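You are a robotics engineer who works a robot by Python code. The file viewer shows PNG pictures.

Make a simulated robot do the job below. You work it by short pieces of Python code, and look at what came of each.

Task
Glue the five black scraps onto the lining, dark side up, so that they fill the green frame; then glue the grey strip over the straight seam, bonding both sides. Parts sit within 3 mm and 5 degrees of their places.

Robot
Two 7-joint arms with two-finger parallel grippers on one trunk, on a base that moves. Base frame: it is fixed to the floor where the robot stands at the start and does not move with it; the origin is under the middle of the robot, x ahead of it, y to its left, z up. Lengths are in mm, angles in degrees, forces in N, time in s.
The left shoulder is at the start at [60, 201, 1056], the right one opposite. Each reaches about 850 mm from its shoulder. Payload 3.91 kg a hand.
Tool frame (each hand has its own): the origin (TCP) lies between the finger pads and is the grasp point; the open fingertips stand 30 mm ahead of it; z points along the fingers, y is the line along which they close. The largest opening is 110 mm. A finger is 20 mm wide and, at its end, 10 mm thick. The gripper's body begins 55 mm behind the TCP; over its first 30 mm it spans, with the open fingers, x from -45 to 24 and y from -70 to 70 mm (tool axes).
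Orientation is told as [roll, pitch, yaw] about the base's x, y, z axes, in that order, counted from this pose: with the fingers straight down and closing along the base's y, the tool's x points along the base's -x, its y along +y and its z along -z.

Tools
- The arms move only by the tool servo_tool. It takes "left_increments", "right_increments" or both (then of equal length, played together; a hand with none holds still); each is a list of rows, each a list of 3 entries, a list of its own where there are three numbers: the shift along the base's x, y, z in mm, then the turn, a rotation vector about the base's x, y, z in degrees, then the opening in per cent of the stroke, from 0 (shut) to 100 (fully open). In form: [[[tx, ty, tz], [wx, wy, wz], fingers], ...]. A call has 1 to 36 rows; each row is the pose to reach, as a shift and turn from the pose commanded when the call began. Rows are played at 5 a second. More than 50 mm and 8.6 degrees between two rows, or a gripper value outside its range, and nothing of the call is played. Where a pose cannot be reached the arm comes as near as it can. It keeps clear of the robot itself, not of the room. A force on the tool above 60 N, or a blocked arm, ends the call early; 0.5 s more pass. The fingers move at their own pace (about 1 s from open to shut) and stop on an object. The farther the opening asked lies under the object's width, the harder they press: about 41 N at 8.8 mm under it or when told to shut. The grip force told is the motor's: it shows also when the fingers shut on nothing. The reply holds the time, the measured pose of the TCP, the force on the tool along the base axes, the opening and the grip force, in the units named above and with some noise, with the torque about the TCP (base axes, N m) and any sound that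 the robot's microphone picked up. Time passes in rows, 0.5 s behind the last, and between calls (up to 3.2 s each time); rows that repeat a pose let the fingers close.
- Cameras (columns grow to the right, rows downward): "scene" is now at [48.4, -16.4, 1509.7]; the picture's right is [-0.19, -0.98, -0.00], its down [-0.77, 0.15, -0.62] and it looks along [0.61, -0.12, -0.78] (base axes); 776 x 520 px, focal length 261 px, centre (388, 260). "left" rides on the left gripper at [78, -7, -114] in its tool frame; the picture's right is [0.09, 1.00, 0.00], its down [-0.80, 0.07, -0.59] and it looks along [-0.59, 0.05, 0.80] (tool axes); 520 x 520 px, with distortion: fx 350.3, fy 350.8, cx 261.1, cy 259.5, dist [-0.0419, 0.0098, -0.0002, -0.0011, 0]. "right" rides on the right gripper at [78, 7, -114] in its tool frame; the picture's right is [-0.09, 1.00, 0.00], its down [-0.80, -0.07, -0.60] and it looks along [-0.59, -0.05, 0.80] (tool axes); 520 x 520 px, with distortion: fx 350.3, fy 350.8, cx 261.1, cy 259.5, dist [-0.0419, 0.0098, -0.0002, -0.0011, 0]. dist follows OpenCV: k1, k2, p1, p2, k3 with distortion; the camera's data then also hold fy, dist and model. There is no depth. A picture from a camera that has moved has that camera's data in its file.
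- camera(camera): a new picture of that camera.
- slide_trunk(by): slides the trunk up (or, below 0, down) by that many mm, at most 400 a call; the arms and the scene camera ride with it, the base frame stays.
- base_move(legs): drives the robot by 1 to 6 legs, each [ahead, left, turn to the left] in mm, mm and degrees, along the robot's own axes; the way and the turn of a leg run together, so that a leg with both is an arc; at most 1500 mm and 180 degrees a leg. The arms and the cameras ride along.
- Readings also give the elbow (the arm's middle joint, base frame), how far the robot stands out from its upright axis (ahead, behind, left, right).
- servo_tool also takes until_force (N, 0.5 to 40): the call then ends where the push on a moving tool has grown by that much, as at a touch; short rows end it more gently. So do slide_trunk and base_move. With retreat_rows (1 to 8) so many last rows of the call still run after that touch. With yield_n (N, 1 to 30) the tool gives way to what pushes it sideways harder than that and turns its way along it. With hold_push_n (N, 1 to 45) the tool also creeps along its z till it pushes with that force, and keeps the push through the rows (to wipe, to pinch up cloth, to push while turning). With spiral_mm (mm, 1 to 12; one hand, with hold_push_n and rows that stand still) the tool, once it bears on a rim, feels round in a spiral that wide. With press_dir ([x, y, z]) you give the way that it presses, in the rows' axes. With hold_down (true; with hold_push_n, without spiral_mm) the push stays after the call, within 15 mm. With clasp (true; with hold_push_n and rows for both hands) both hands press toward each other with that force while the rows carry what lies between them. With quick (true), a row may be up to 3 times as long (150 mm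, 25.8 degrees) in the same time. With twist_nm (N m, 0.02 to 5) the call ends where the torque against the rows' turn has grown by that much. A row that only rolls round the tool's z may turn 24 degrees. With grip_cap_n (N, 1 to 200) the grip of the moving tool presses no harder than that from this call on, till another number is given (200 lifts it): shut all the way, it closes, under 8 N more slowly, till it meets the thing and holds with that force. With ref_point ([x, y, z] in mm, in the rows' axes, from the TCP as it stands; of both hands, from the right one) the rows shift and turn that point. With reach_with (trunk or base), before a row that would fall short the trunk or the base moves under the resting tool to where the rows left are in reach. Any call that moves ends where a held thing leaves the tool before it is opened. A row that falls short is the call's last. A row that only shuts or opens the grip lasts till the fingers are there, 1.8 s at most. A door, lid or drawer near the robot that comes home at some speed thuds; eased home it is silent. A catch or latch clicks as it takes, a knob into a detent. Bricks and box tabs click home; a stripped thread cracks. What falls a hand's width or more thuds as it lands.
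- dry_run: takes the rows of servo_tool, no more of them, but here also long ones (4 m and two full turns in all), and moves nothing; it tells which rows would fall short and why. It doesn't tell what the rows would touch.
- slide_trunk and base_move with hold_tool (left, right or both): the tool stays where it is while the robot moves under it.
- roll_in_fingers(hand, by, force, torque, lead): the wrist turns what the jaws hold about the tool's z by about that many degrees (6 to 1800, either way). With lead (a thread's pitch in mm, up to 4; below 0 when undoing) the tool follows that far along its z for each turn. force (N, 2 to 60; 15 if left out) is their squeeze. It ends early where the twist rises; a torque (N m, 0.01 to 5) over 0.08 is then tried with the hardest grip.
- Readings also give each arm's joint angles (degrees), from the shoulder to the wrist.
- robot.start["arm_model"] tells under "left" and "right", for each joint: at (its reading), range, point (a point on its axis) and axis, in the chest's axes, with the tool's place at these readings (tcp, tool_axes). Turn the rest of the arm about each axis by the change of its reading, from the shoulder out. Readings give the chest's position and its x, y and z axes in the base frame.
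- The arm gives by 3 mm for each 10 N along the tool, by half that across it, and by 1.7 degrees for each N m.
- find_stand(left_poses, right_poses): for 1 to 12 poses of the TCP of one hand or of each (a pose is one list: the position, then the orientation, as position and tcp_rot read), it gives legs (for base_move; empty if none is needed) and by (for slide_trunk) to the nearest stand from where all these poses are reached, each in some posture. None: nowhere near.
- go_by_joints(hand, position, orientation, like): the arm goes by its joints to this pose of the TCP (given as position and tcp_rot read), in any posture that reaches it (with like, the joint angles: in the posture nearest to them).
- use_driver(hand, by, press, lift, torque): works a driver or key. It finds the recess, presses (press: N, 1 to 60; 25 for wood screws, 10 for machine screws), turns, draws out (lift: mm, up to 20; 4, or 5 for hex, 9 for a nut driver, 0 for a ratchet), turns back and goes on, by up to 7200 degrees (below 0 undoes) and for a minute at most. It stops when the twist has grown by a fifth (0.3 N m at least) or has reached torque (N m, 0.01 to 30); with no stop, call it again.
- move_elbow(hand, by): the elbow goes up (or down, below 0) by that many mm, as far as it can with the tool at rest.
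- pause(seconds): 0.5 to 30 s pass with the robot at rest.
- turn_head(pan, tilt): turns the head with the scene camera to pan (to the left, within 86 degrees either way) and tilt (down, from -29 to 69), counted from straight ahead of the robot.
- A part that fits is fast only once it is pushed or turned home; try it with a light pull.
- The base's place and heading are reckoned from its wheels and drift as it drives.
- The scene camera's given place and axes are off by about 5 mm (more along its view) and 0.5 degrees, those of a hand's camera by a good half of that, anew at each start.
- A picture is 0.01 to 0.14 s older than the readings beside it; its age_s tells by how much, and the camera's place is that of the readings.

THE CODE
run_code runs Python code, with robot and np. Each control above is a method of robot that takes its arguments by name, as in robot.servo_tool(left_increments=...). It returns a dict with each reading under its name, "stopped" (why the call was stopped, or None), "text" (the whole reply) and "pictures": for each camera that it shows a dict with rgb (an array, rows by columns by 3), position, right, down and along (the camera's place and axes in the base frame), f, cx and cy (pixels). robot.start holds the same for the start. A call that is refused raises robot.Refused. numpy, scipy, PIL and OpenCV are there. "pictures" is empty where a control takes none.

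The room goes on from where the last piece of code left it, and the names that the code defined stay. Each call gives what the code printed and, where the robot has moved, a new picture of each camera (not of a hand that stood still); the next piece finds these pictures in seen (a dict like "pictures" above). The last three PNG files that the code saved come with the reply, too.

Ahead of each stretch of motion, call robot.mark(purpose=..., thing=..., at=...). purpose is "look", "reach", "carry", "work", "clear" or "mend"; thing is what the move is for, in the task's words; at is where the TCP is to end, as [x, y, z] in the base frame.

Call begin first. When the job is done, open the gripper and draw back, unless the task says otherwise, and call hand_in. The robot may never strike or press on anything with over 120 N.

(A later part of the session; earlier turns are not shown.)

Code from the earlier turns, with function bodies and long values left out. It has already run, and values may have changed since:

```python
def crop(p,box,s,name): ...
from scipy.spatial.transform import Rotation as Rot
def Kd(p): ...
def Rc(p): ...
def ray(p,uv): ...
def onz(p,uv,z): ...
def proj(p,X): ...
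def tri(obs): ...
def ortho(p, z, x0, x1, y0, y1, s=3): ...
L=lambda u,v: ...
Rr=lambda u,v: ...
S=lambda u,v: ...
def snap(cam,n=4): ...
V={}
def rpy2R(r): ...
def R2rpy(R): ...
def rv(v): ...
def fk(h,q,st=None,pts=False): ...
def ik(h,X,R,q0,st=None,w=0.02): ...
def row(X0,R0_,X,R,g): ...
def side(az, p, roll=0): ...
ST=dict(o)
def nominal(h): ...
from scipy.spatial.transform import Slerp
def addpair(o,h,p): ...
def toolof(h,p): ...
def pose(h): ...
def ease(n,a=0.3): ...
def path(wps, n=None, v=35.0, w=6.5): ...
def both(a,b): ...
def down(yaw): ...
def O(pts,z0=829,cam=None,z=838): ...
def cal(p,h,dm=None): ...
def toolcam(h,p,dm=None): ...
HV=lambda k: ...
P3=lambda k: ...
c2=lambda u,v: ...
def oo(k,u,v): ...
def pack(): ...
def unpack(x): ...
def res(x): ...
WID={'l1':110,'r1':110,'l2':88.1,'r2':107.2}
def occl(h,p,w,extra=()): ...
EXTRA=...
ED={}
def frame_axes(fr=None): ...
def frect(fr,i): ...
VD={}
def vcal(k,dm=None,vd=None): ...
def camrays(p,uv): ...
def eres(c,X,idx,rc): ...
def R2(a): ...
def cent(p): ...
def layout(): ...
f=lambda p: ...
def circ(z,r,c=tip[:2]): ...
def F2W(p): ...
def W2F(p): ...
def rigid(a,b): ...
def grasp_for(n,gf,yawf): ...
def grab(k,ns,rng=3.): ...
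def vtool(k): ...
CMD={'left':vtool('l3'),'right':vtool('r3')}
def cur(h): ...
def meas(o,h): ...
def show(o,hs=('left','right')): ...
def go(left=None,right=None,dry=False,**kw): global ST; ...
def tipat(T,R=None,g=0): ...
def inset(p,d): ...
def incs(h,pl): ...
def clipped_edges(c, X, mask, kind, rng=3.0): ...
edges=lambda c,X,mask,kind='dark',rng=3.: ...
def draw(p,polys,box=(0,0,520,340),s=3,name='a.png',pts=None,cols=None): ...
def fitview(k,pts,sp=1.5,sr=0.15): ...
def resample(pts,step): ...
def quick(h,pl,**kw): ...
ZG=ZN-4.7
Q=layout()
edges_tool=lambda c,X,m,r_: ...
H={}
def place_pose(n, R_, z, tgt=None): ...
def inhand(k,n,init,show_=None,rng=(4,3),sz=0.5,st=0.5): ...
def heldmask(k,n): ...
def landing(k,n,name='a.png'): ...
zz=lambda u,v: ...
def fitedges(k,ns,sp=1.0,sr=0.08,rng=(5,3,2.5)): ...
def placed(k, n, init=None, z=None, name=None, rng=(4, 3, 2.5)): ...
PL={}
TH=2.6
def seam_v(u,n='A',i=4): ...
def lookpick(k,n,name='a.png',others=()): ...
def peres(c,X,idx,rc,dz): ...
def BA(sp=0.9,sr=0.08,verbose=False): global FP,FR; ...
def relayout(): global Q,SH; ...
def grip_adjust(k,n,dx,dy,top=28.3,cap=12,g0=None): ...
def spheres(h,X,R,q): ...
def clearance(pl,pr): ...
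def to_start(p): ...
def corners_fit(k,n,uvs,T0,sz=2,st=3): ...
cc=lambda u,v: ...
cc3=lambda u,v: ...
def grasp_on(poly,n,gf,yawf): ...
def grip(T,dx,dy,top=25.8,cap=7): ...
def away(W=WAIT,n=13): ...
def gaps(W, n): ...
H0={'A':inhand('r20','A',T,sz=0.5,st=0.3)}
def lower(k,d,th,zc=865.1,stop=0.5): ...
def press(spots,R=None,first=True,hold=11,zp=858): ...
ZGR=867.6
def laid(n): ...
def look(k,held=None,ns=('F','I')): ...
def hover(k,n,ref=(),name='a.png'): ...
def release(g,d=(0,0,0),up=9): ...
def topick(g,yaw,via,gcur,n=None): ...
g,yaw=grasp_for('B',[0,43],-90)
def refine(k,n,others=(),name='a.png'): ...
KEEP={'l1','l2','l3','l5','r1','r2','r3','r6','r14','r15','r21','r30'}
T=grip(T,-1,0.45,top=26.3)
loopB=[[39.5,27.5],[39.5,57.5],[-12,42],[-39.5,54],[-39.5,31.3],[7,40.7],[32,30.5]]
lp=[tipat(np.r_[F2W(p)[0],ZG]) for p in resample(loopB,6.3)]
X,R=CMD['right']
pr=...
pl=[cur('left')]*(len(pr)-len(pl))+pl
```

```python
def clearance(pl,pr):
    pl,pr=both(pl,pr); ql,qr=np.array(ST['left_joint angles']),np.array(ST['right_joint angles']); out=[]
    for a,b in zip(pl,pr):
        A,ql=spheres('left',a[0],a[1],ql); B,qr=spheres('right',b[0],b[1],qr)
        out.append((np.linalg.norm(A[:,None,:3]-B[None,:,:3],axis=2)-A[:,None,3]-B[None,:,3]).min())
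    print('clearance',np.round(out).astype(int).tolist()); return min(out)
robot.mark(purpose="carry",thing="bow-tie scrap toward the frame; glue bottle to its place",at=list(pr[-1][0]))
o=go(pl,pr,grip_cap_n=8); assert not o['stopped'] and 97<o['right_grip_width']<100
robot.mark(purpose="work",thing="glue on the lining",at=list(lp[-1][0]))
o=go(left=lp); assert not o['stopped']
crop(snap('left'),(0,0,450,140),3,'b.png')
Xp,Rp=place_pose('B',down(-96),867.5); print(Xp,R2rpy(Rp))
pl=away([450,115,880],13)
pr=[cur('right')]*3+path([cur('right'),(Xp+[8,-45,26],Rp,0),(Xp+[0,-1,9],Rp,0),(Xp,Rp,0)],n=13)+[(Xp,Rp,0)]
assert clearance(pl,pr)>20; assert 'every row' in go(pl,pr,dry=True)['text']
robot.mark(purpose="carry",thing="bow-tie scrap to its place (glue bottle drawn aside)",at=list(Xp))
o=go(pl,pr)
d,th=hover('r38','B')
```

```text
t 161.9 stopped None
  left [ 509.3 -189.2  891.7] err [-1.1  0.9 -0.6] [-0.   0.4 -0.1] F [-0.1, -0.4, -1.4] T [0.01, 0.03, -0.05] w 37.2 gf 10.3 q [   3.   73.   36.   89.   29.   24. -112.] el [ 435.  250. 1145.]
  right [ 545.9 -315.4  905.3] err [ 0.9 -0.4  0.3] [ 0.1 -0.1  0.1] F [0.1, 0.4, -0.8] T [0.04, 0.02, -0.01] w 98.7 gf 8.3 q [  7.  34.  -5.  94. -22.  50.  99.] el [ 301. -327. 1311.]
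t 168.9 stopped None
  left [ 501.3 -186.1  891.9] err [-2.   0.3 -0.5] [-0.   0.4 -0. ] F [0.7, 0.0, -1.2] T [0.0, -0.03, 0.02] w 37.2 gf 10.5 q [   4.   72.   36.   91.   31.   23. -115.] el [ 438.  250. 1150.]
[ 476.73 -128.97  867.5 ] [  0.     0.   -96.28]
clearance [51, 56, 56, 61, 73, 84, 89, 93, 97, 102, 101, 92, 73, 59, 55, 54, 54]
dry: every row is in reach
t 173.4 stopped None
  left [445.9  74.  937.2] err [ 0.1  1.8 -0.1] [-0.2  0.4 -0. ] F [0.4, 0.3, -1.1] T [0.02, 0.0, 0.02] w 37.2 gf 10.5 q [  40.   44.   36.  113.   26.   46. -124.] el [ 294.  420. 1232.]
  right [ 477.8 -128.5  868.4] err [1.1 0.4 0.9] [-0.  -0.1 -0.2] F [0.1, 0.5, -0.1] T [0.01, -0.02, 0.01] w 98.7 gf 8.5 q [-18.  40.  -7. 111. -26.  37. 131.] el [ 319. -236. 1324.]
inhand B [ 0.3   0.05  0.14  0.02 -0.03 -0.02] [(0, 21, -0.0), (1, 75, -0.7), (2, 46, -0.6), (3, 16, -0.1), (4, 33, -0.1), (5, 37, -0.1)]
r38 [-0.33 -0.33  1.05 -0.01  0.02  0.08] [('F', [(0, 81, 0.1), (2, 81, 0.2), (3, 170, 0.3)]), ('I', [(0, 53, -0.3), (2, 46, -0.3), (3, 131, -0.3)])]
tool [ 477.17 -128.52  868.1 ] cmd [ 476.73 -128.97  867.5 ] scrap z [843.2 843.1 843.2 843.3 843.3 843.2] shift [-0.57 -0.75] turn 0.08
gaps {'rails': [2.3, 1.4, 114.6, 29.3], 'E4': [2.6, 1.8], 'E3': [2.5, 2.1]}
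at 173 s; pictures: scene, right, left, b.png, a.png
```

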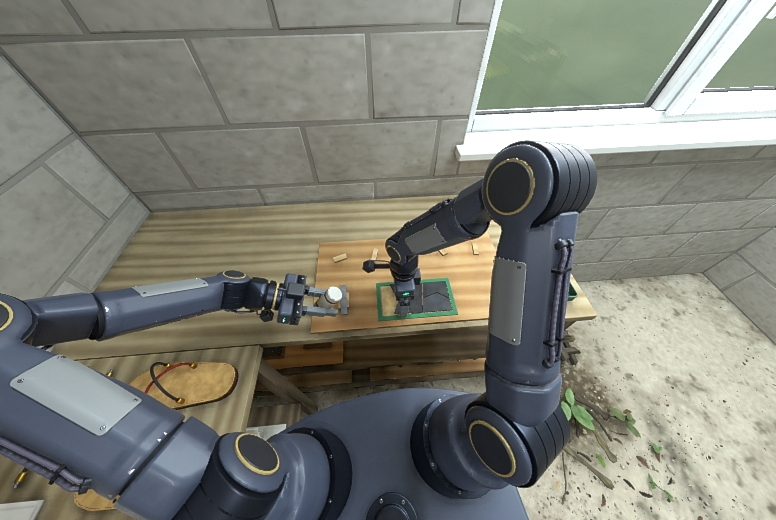

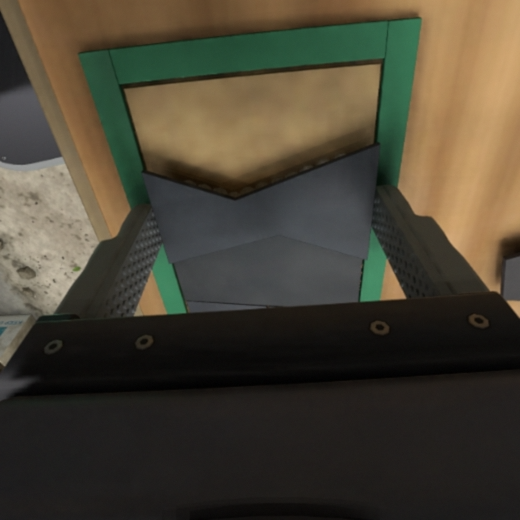

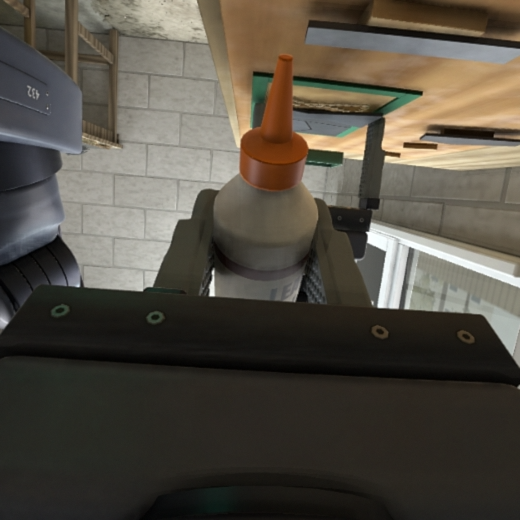

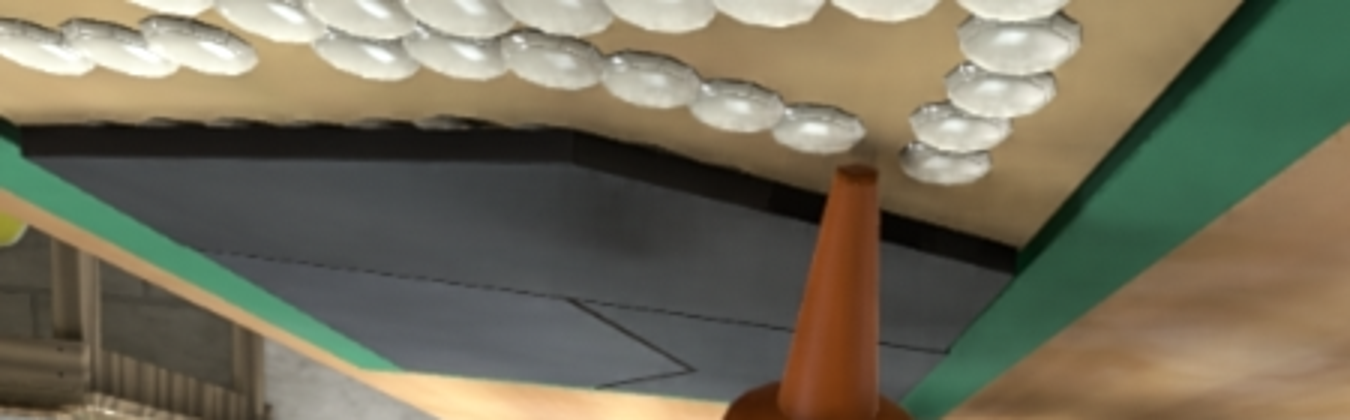

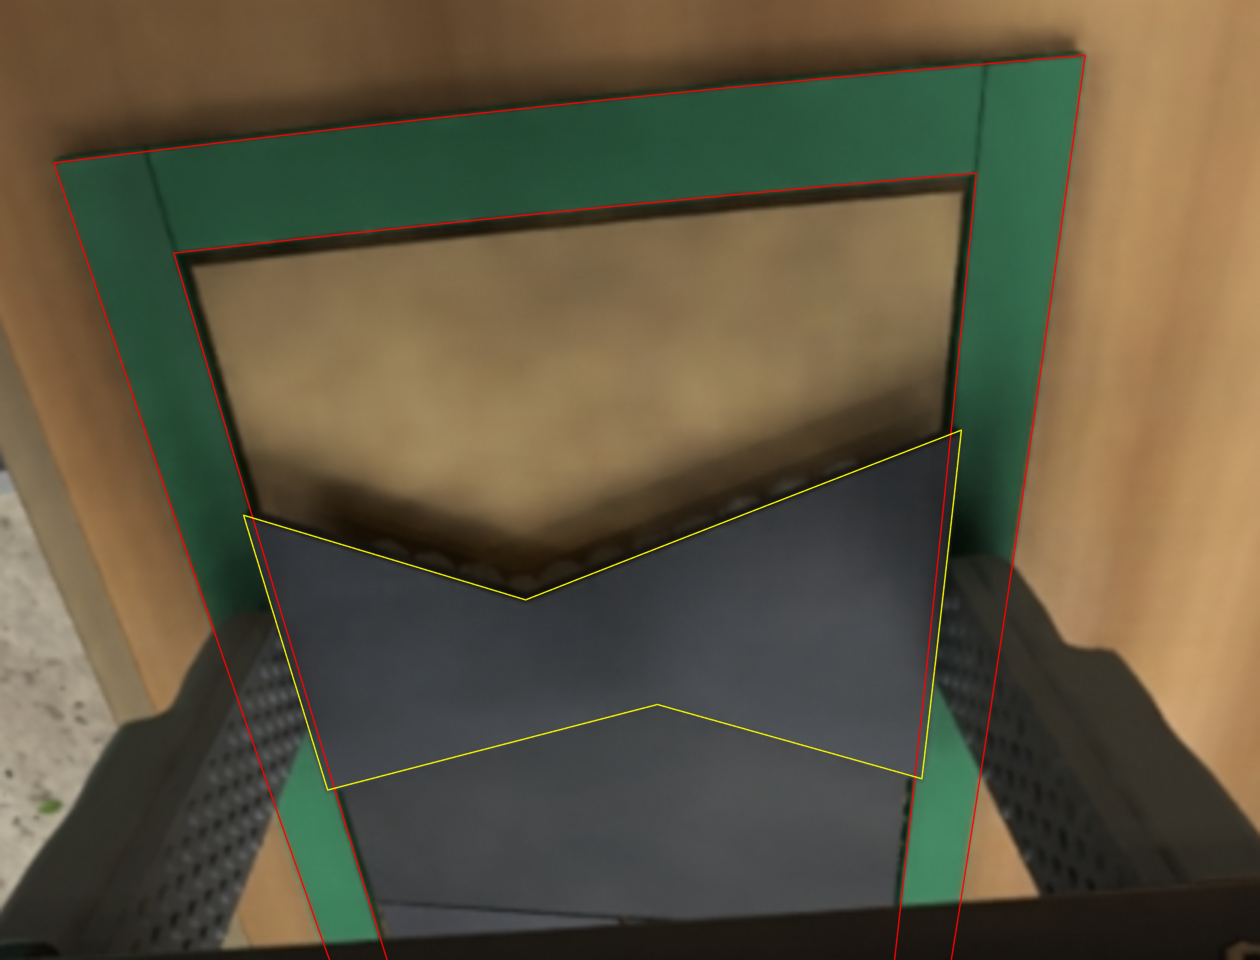

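```python
X,R=CMD['right']; X_=X+[-0.45,-0.55,0]
robot.mark(purpose="carry",thing="bow-tie scrap onto the glue",at=list(X_-[0,0,2.5]))
o=go(right=[(X_-[0,0,z],R,0) for z in (0.3,1.0,1.8,2.5,2.5)])
d,th=hover('r39','B')
X,R=vtool('r39'); W=X+H['B']@R.T
draw(vcal('r39'),[W,P3('pE'),P3('pA'),P3('pD')],box=(150,215,390,315),s=6,name='b.png',cols=[(255,255,0),(0,255,0),(0,255,0),(0,255,0)])
```

```text
t 174.6 stopped None
  right [ 477.2 -129.8  864.7] err [ 1.  -0.2 -0.3] [-0.1 -0.1 -0.2] F [-0.9, 0.2, 0.3] T [0.01, 0.02, 0.04] w 98.7 gf 8.7 q [-18.  40.  -7. 111. -26.  37. 131.] el [ 319. -236. 1322.]
inhand B [ 0.25  0.06  0.2  -0.03  0.02 -0.07] [(0, 20, 0.1), (1, 75, -0.6), (2, 46, -0.5), (3, 17, -0.1), (4, 34, -0.1), (5, 34, -0.1)]
r39 [ 0.74  1.11  0.87  0.02 -0.    0.09] [('F', [(0, 80, 0.1), (2, 81, 0.2), (3, 173, 0.2)]), ('I', [(0, 54, -0.3), (2, 46, -0.3), (3, 134, -0.3)])]
tool [ 477.53 -129.01  865.16] cmd [ 476.28 -129.52  865.  ] scrap z [840.2 840.2 840.2 840.3 840.3 840.2] shift [-0.92 -0.21] turn 0.06
gaps {'rails': [2.7, 1.0, 114.2, 29.7], 'E4': [2.0, 1.3], 'E3': [2.2, 1.8]}
at 175 s; pictures: scene, right, a.png, b.png
```

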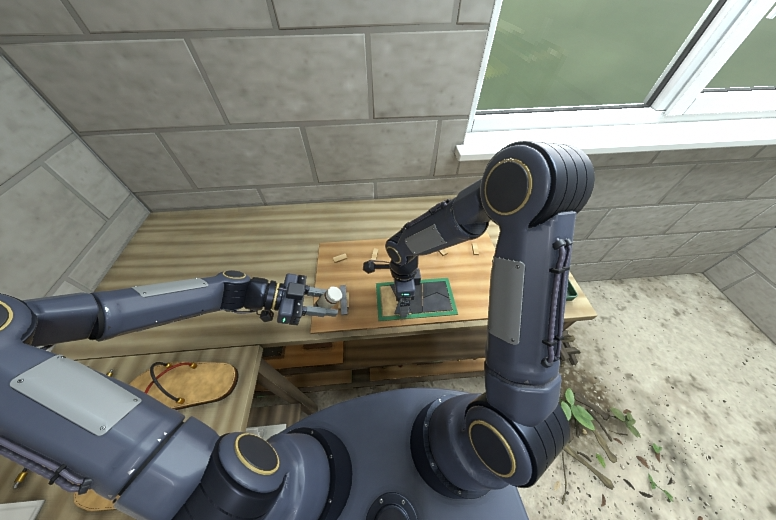

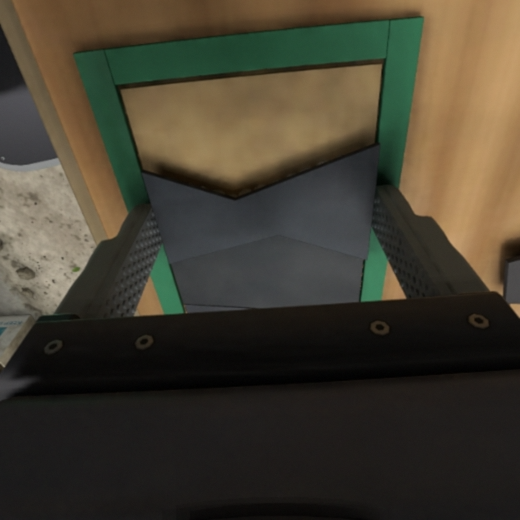

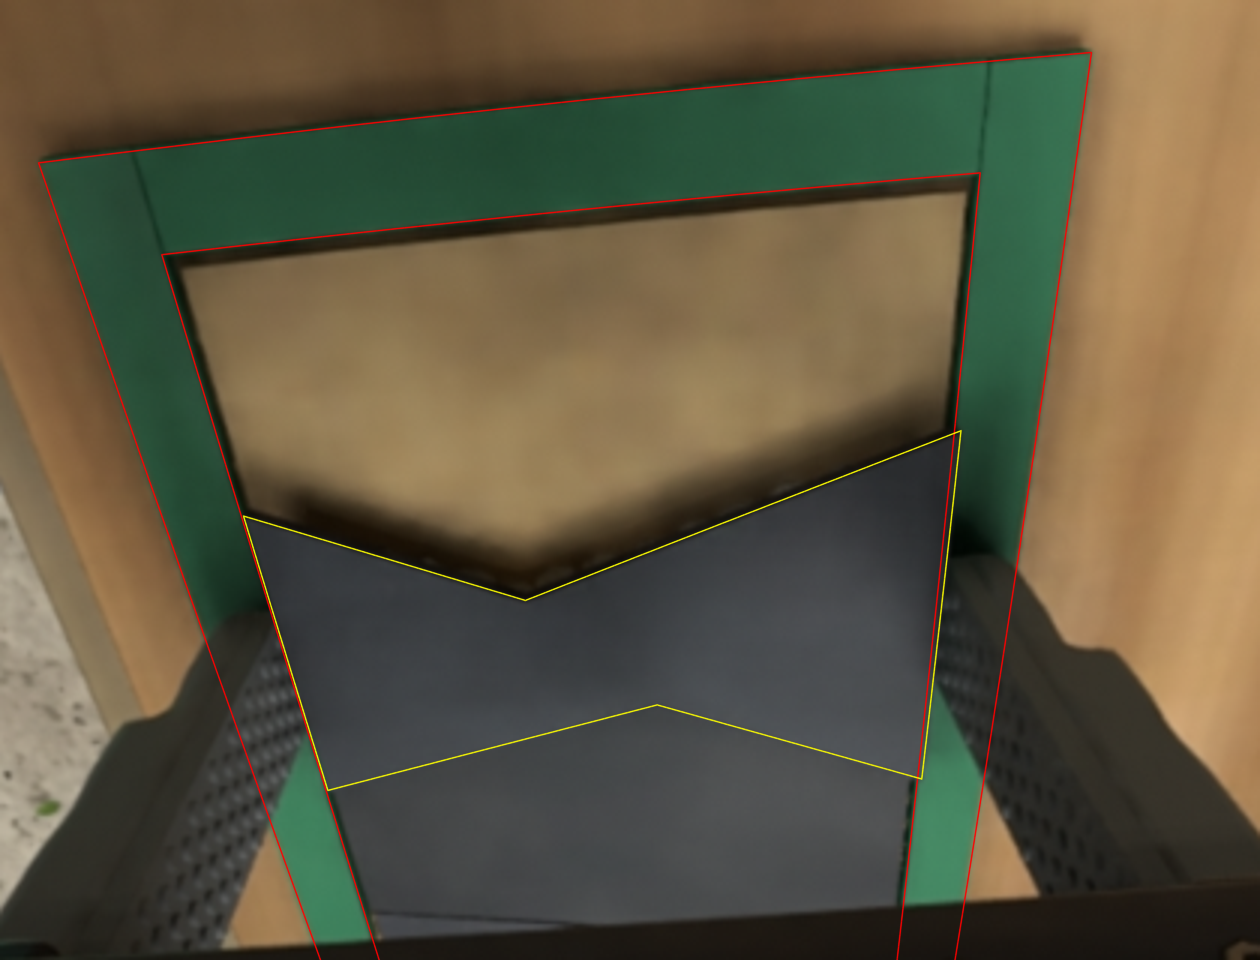

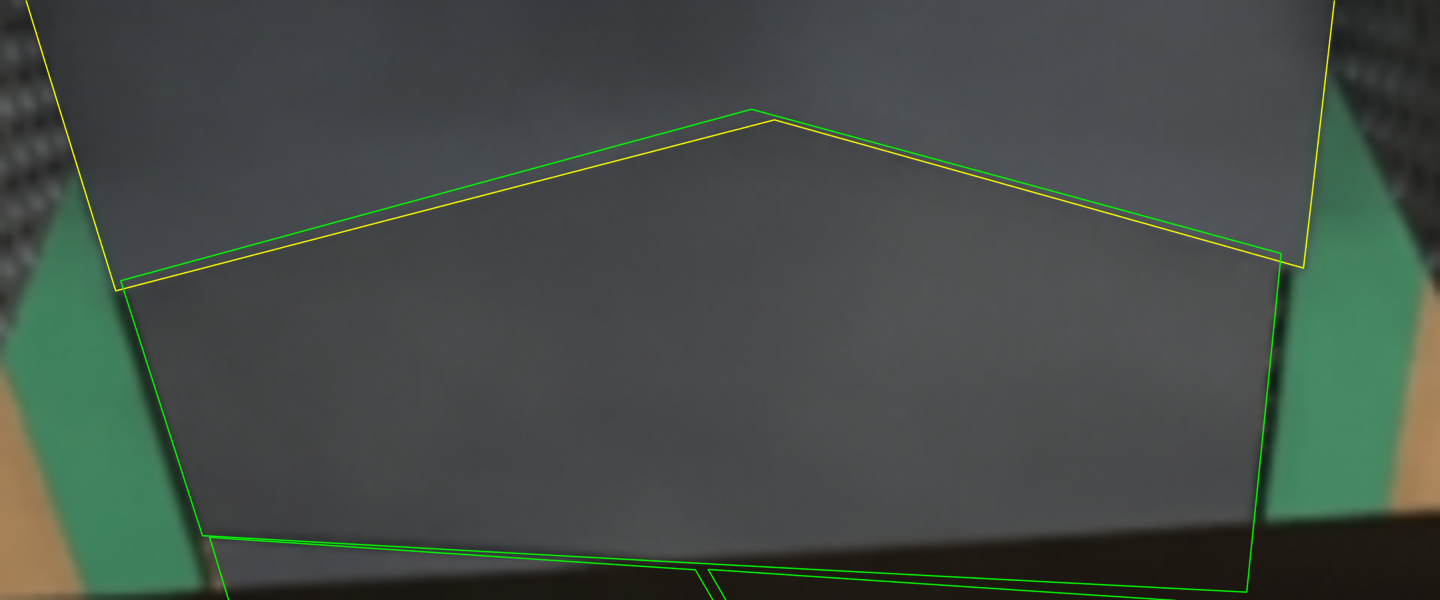

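```python
robot.mark(purpose="clear",thing="bow-tie scrap",at=[475.5,-129.5,874])
o=release(97,(-0.8,-0.05,0.1))
look('r40'); PL['B']=placed('r40','B',name='a.png'); gaps(PL['B'],'B'); crop(snap('left'),(240,60,430,140),7,'b.png')
```

```text
t 176.8 stopped None
  right [ 475.5 -129.1  874.6] err [0.1 0.4 0.5] [-0.1  0.1 -0.2] F [0.7, -0.2, 0.0] T [0.01, -0.04, 0.02] w 106.6 gf 0.0 q [-18.  39.  -7. 111. -26.  38. 130.] el [ 313. -236. 1327.]
r40 [ 1.26  1.13 -0.08  0.03 -0.02  0.09] [('F', [(0, 93, 0.1), (2, 93, 0.1), (3, 163, 0.2)]), ('I', [(0, 108, -0.0), (2, 111, -0.1), (3, 127, -0.3)])]
placed B off [ 0.1  -0.48] turn -0.03 [(0, 52, 0.5), (1, 69, -0.1), (2, 42, -0.2), (3, 42, 0.4), (4, 50, -0.1), (5, 40, 0.0)] [[49.1, 12.4], [49.3, 70.5], [-11.8, 50.7], [-49.1, 67.3], [-49.1, 19.2], [6.3, 30.9]]
gaps {'rails': [1.9, 1.8, 113.4, 30.5], 'E4': [1.3, 0.7], 'E3': [1.2, 0.8]}
at 177 s; pictures: scene, right, a.png, b.png
```

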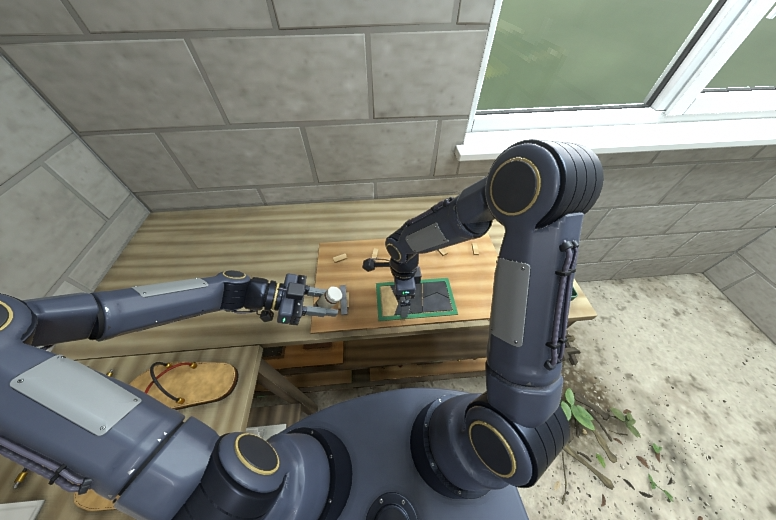

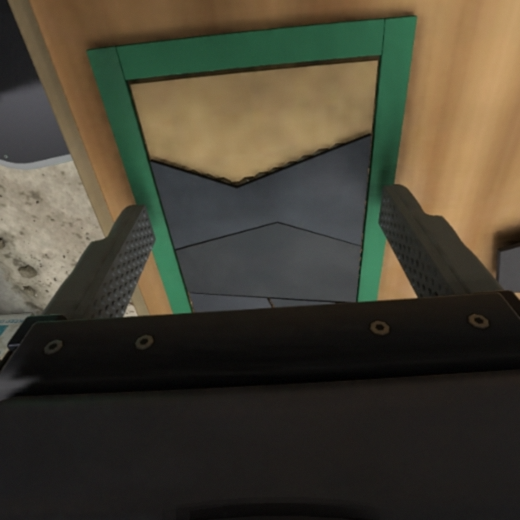

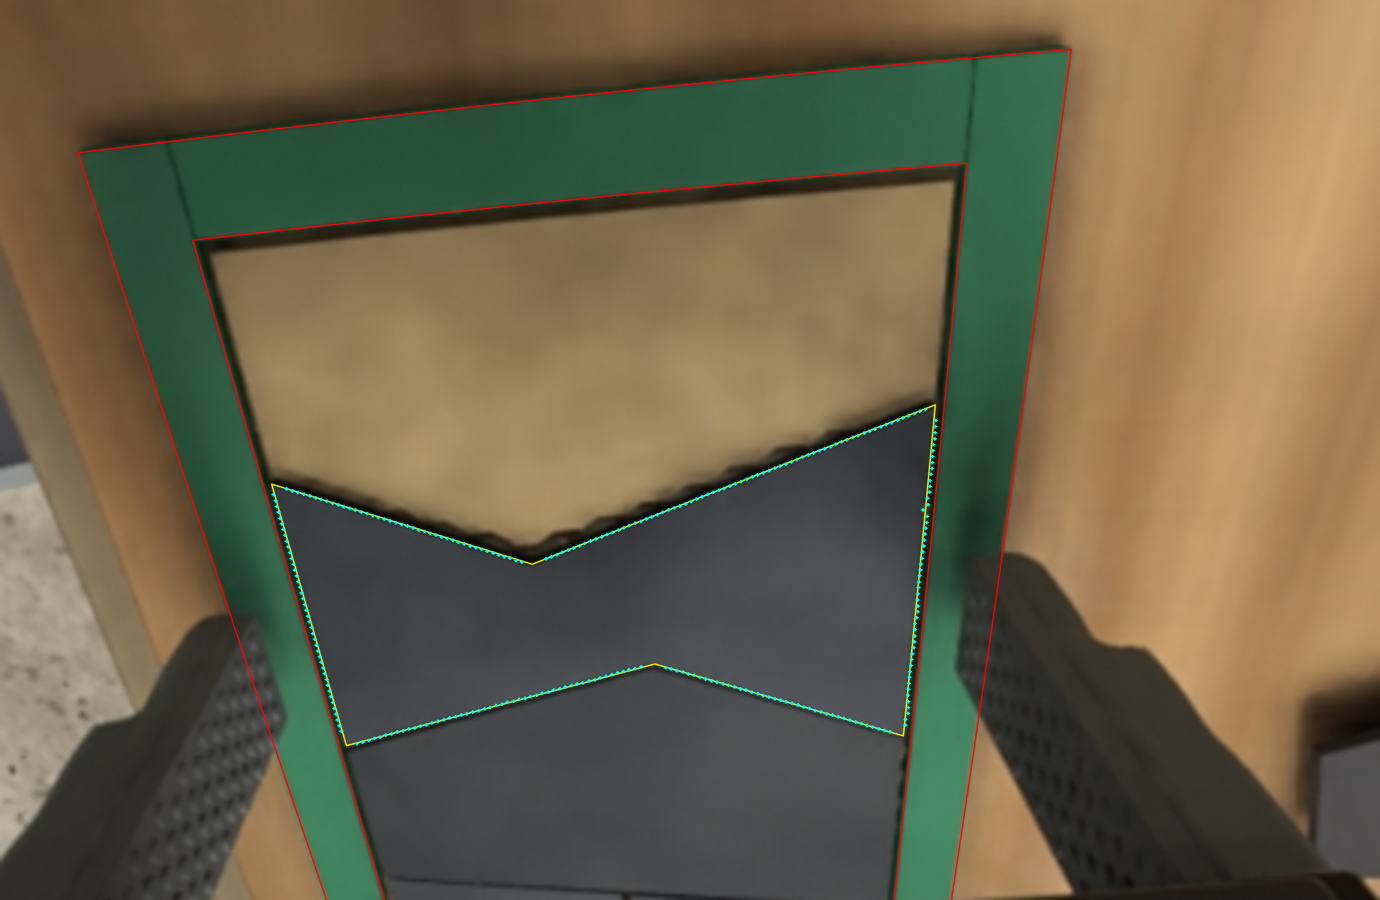

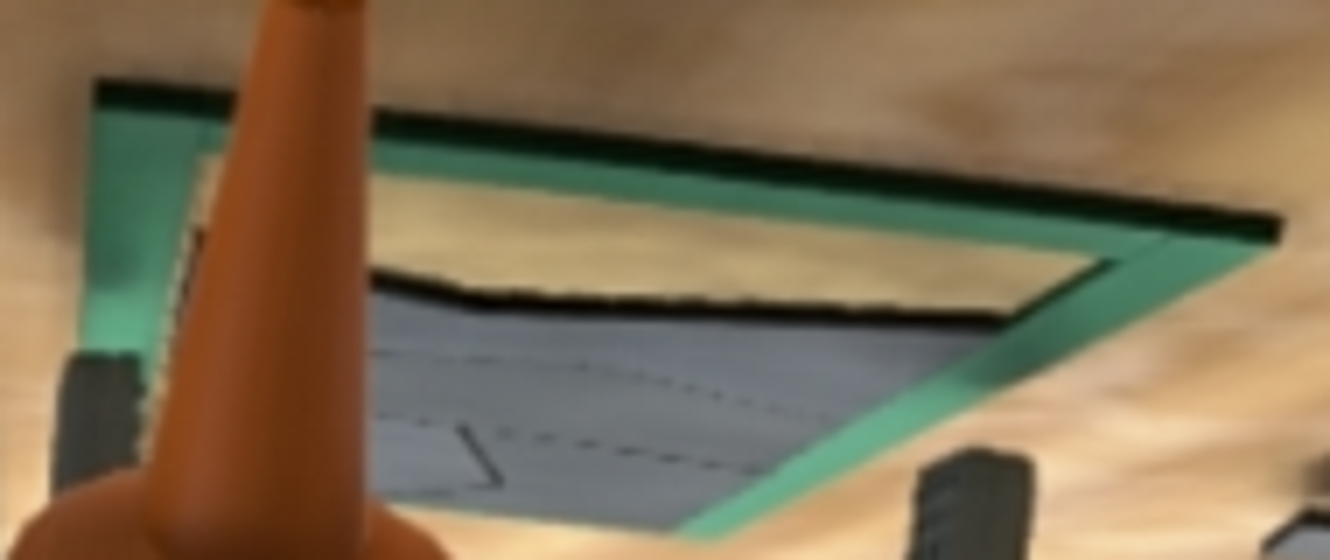

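```python
robot.mark(purpose="work",thing="bow-tie scrap, press onto the glue",at=[*F2W([0,43])[0],866])
o=press([([-1,42.5],55),([-3,41],14)])
look('r41'); PL['B']=placed('r41','B',PL['B'],name='b.png'); gaps(PL['B'],'B')
g,yaw=grasp_for('C',[0,84],-90); print(g,yaw)
pr=topick(g,yaw,[612,-172,903],14,n=13); assert 'every row' in go(right=pr,dry=True)['text']; assert clearance([cur('left')],pr)>20
robot.mark(purpose="reach",thing="last scrap",at=[g[0],g[1],ZGR])
o=go(right=pr)
T=refine('r42','C'); print(Q['C'].round(1).tolist()); gaps(Q['C'],'C')
```

```text
t 180.2 stopped None
  right [ 476.8 -128.   866.5] err [0.9 0.1 8.5] [-0.  -0.  -0.1] F [-2.9, -1.7, 20.5] T [0.03, 0.02, 0.04] w 60.4 gf 0.1 q [-18.  40.  -7. 110. -26.  37. 131.] el [ 324. -232. 1322.]
  * left_mean force [0.05, 0.14, -0.83]
  * right_mean force [-2.98, -1.45, 20.65]
t 183.9 stopped None
  right [ 474.2 -129.9  866. ] err [ 0.5 -0.5  8. ] [-0.4 -0.  -0.2] F [-2.8, -2.8, 24.3] T [-0.11, 0.05, 0.05] w 15.3 gf 0.1 q [-18.  40.  -7. 111. -27.  37. 132.] el [ 323. -234. 1320.]
  * left_mean force [0.16, 0.03, -0.8]
  * right_mean force [-3.38, -3.14, 23.89]
r41 [ 0.41 -0.04  0.71  0.   -0.    0.09] [('F', [(0, 122, 0.1), (2, 133, 0.1), (3, 174, 0.2)]), ('I', [(0, 90, -0.2), (2, 110, -0.3), (3, 135, -0.3)])]
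placed B off [ 0.03 -0.4 ] turn -0.16 [(0, 54, 0.4), (1, 71, -0.2), (2, 35, -0.3), (3, 44, 0.3), (4, 12, -0.2), (5, 7, 0.0)] [[49.0, 12.4], [49.3, 70.4], [-11.8, 50.8], [-49.2, 67.5], [-49.2, 19.4], [6.2, 31.0]]
gaps {'rails': [1.8, 1.8, 113.4, 30.5], 'E4': [1.6, 0.8], 'E3': [1.2, 0.7]}
[ 644.99 -186.13] -81.3937960190016
dry: every row is in reach
clearance [52, 55, 60, 69, 81, 97, 116, 136, 156, 175, 193, 194, 191, 189]
t 187.2 stopped None
  right [ 647.  -186.4  867.8] err [ 2.  -0.2  0.2] [-0.2  0.1 -0.1] F [0.8, 0.3, -0.2] T [0.01, 0.03, -0.03] w 110.2 gf 0.0 q [ -3.  56.   0.  70. -24.  58.  98.] el [ 392. -263. 1242.]
r42 [-0.05  0.49  1.48 -0.01  0.   -0.  ] [('C', [(0, 25, -0.2), (1, 39, -0.0), (2, 63, -0.0), (3, 24, -0.1), (4, 110, -0.0)])]

DM {'left': array([ 1.57,  0.24, -3.56,  0.15,  0.05, -0.13]), 'right': array([ 1.39, -1.74,  0.31, -0.11, -0.32, -0.2 ])} z 841.486467945392 834.2012352877925 840.988749421481 FR [ 472.34 -170.51   -6.1    62.63  112.46   51.05  100.94] cost 117.1670698437887
l1 C [-0.3, -0.0, 0.0, -0.2]; l2 C [0.0, 0.0, 0.0, 0.1, 0.0]; r2 C [-0.0]; l3 C [0.3, 0.0, 0.1, 0.1, -0.1]; r36 C [-0.1, 0.1]; r42 C [-0.1, -0.0, -0.0, -0.1, -0.0]; 
DM {'left': array([ 1.57,  0.24, -3.56,  0.15,  0.05, -0.13]), 'right': array([ 1.39, -1.74,  0.31, -0.11, -0.32, -0.2 ])} z 841.4838025902916 834.2002673201525 840.9969362993342 FR [ 472.34 -170.51   -6.1    62.63  112.46   51.05  100.94] cost 117.19977004118044
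[ -24.12  -57.38  -13.86   25.18  -63.34   71.12    2.39    1.37   14.15    2.68   42.54 -159.74   -1.6    80.11   -8.71    1.75    1.06] 
 [-0.26  0.03  0.04 -0.04  0.17 -0.09 -0.11 -0.14  0.04  0.05  0.08 -0.12  0.21  0.07  0.01  0.03  0.35 -0.33 -0.05 -0.03 -0.06  0.14  0.05 -0.14  0.01 -0.18
  0.06 -0.06  0.07  0.    0.   -0.16  0.12  0.14  0.09  0.1  -0.13  0.02]
[[ 15.47 -49.98  26.15]
 [-14.32 -50.54  26.24]
 [-30.98 -13.05  26.25]
 [-10.89  48.32  26.12]
 [ 16.07  48.19  26.04]] [-0.04  0.39  1.29 -0.01  0.   -0.  ]
[[-48.9, 99.5], [-49.6, 69.7], [-12.2, 52.9], [49.3, 72.7], [49.3, 99.7]]
gaps {'rails': [1.5, 1.8, 153.9, 1.2], 'B1': [2.1, 2.2], 'B2': [1.8, 1.8]}
at 187 s; pictures: scene, right, b.png, a.png
```

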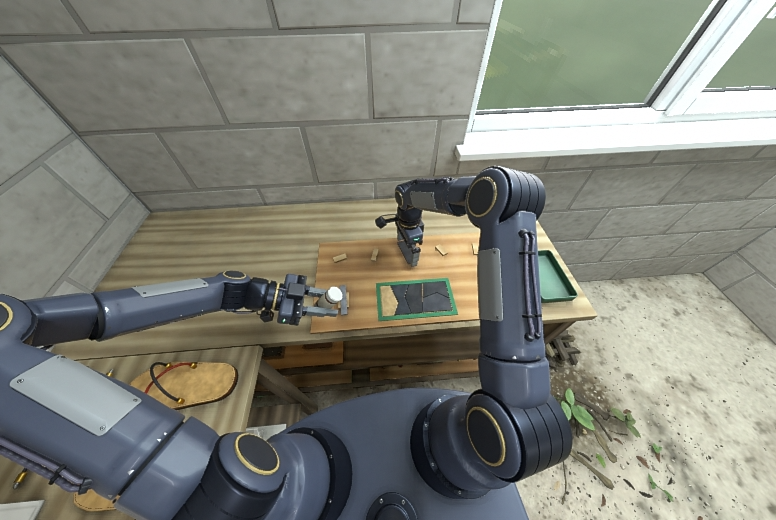

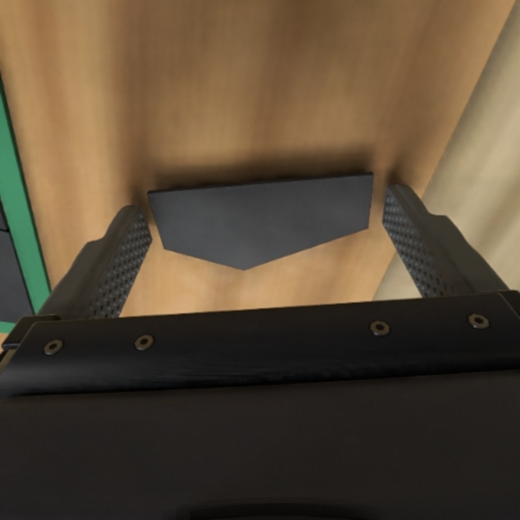

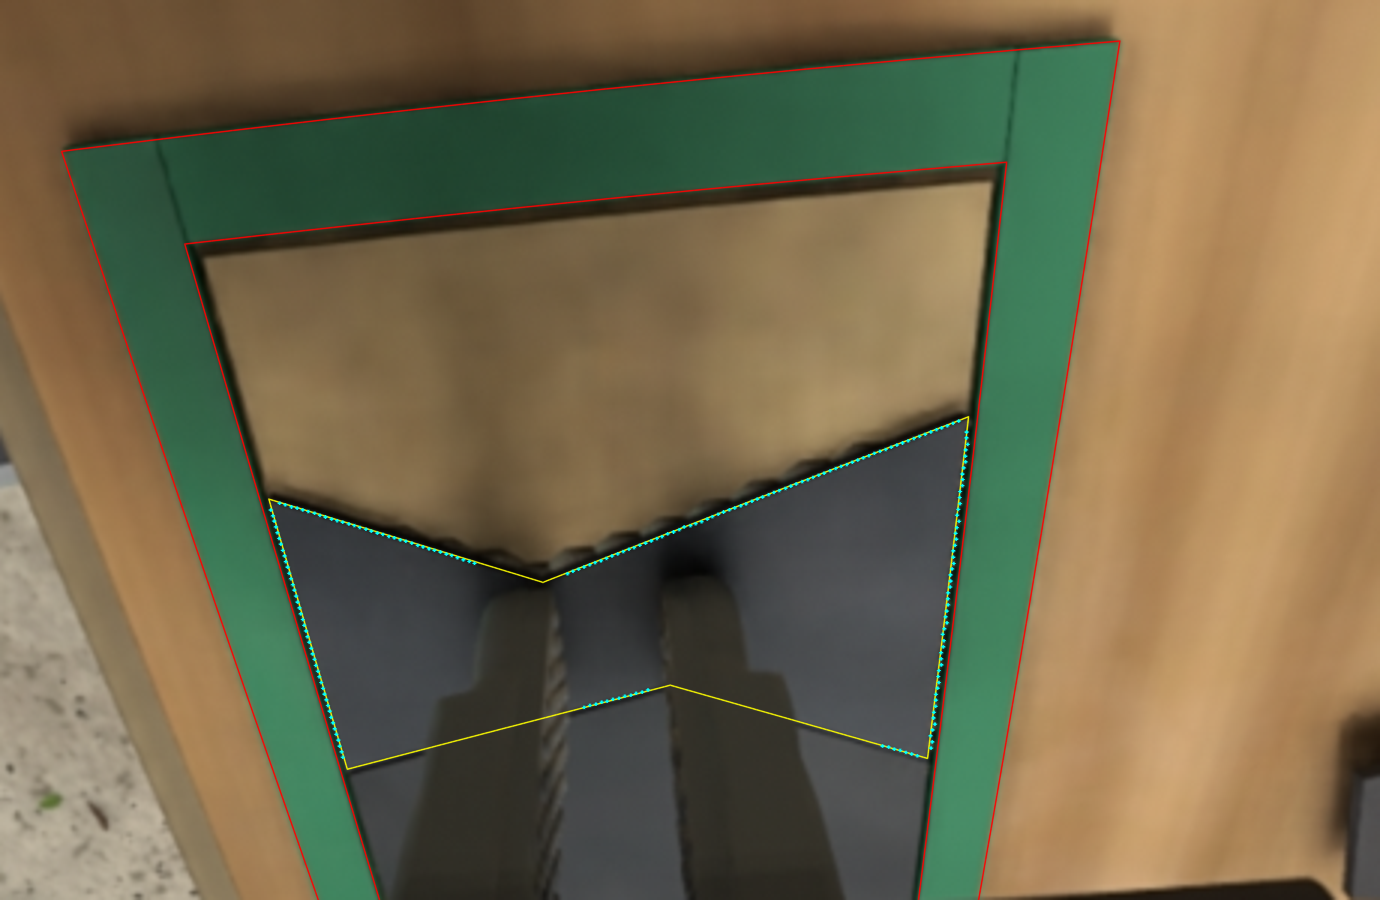

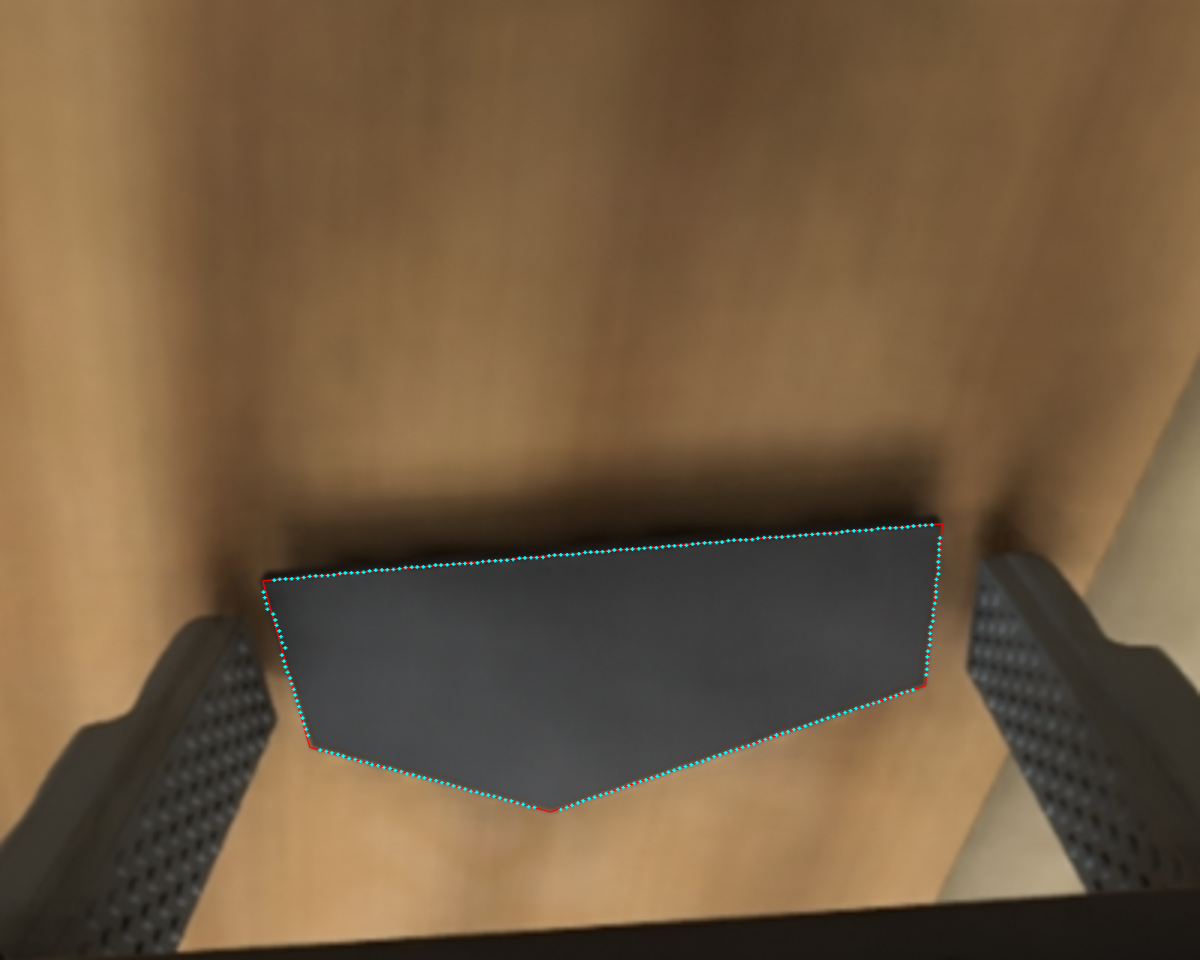

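```python
Q['C']=Q['C']-[0,0.35]
T=grip(T,-0.5,-1.0,top=26.2)
V['r43']=snap('right'); WID['r43']=ST['right_grip_width']; H['C']=inhand('r43','C',T,show_='b.png',sz=0.7,st=0.4,rng=(6,4,3)); print(H['C']); H0['C']=H['C'].copy()
assert 97<ST['right_grip_width']<100 and H['C'][:,2].mean()<27.5
def to_start(p,z=None):
    s=np.r_[F2W(p)[0],ZG if z is None else z]
    return path([cur('left'),tipat(s+[0,22,26]),tipat(s+[0,2,7]),tipat(s)],v=26)
X,R=CMD['right']; pl=to_start([-11,61.5])
pr=path([cur('right'),(X+[0,-2,24],R,0),([560,-280,905],down(-94),0)],n=len(pl))
assert clearance(pl,pr)>20
robot.mark(purpose="carry",thing="glue bottle to the last scrap's place; scrap toward the frame",at=list(pl[-1][0]))
o=go(pl,pr,grip_cap_n=8)
k='l44'; V[k]=snap('left'); WID[k]=37; EXTRA[k]=EXTRA['l5']; X_,R_=toolof('left',V[k]); VD[k]=np.r_[CMD['left'][0]-X_+[0,1,-1.5],0,0,0]
for n in PL: laid(n)
fitedges(k,['F','I','pB'],sp=2)
draw(vcal(k),[P3('F'),P3('I'),P3('pB'),P3('pB')-[0,0,TH]],box=(100,0,500,140),s=4,name='a.png',cols=[(255,0,0),(255,0,0),(255,255,0),(0,255,255)])
```

```text
t 190.3 stopped None
  right [ 644.9 -186.7  868.1] err [0.9 0.  0.4] [-0.2  0.1 -0.1] F [0.2, 0.1, 1.2] T [0.04, -0.04, 0.02] w 98.5 gf 8.8 q [ -3.  55.  -0.  71. -24.  58.  98.] el [ 388. -262. 1245.]
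  * left_mean force [-0.01, 0.02, -0.97]
  * right_mean force [-0.05, 0.16, 0.25]
inhand C [-0.29  0.05 -0.2   0.04 -0.04 -0.13] [(1, 39, 0.0), (2, 63, -0.0), (3, 1, 0.0), (4, 110, 0.1)]
[[ 15.57 -48.98  25.97]
 [-14.22 -49.46  26.04]
 [-30.79 -11.93  26.07]
 [-10.56  49.39  26.  ]
 [ 16.4   49.19  25.94]]
clearance [186, 179, 167, 150, 131, 116, 102, 91, 81, 72, 71, 72]
t 193.9 stopped None
  left [ 461.6 -150.6  892. ] err [-2.2  0.4 -0.4] [-0.1  0.4 -0. ] F [-0.8, -0.2, -1.0] T [-0.01, -0.01, -0.01] w 37.2 gf 10.4 q [  11.   69.   39.  103.   31.   18. -119.] el [ 426.  292. 1146.]
  right [ 560.2 -280.8  904.8] err [ 0.2 -0.8 -0.2] [-0.2 -0.1 -0.1] F [0.4, 0.6, 0.7] T [0.0, -0.02, 0.05] w 98.5 gf 8.7 q [  4.  37.  -4.  92. -23.  51. 102.] el [ 320. -314. 1307.]
l44 [ 0.9   0.59 -1.2  -0.14 -0.02  0.03] [('F', [(0, 94, 0.2), (1, 6, -0.1), (2, 81, -0.6)]), ('I', [(0, 81, 0.5), (2, 84, 1.8)]), ('pB', [(0, 49, -0.1), (1, 104, -0.2), (2, 64, -0.2), (3, 31, -0.7), (4, 40, -0.4), (5, 45, -0.3)])]
at 194 s; pictures: scene, right, left, b.png, a.png
```

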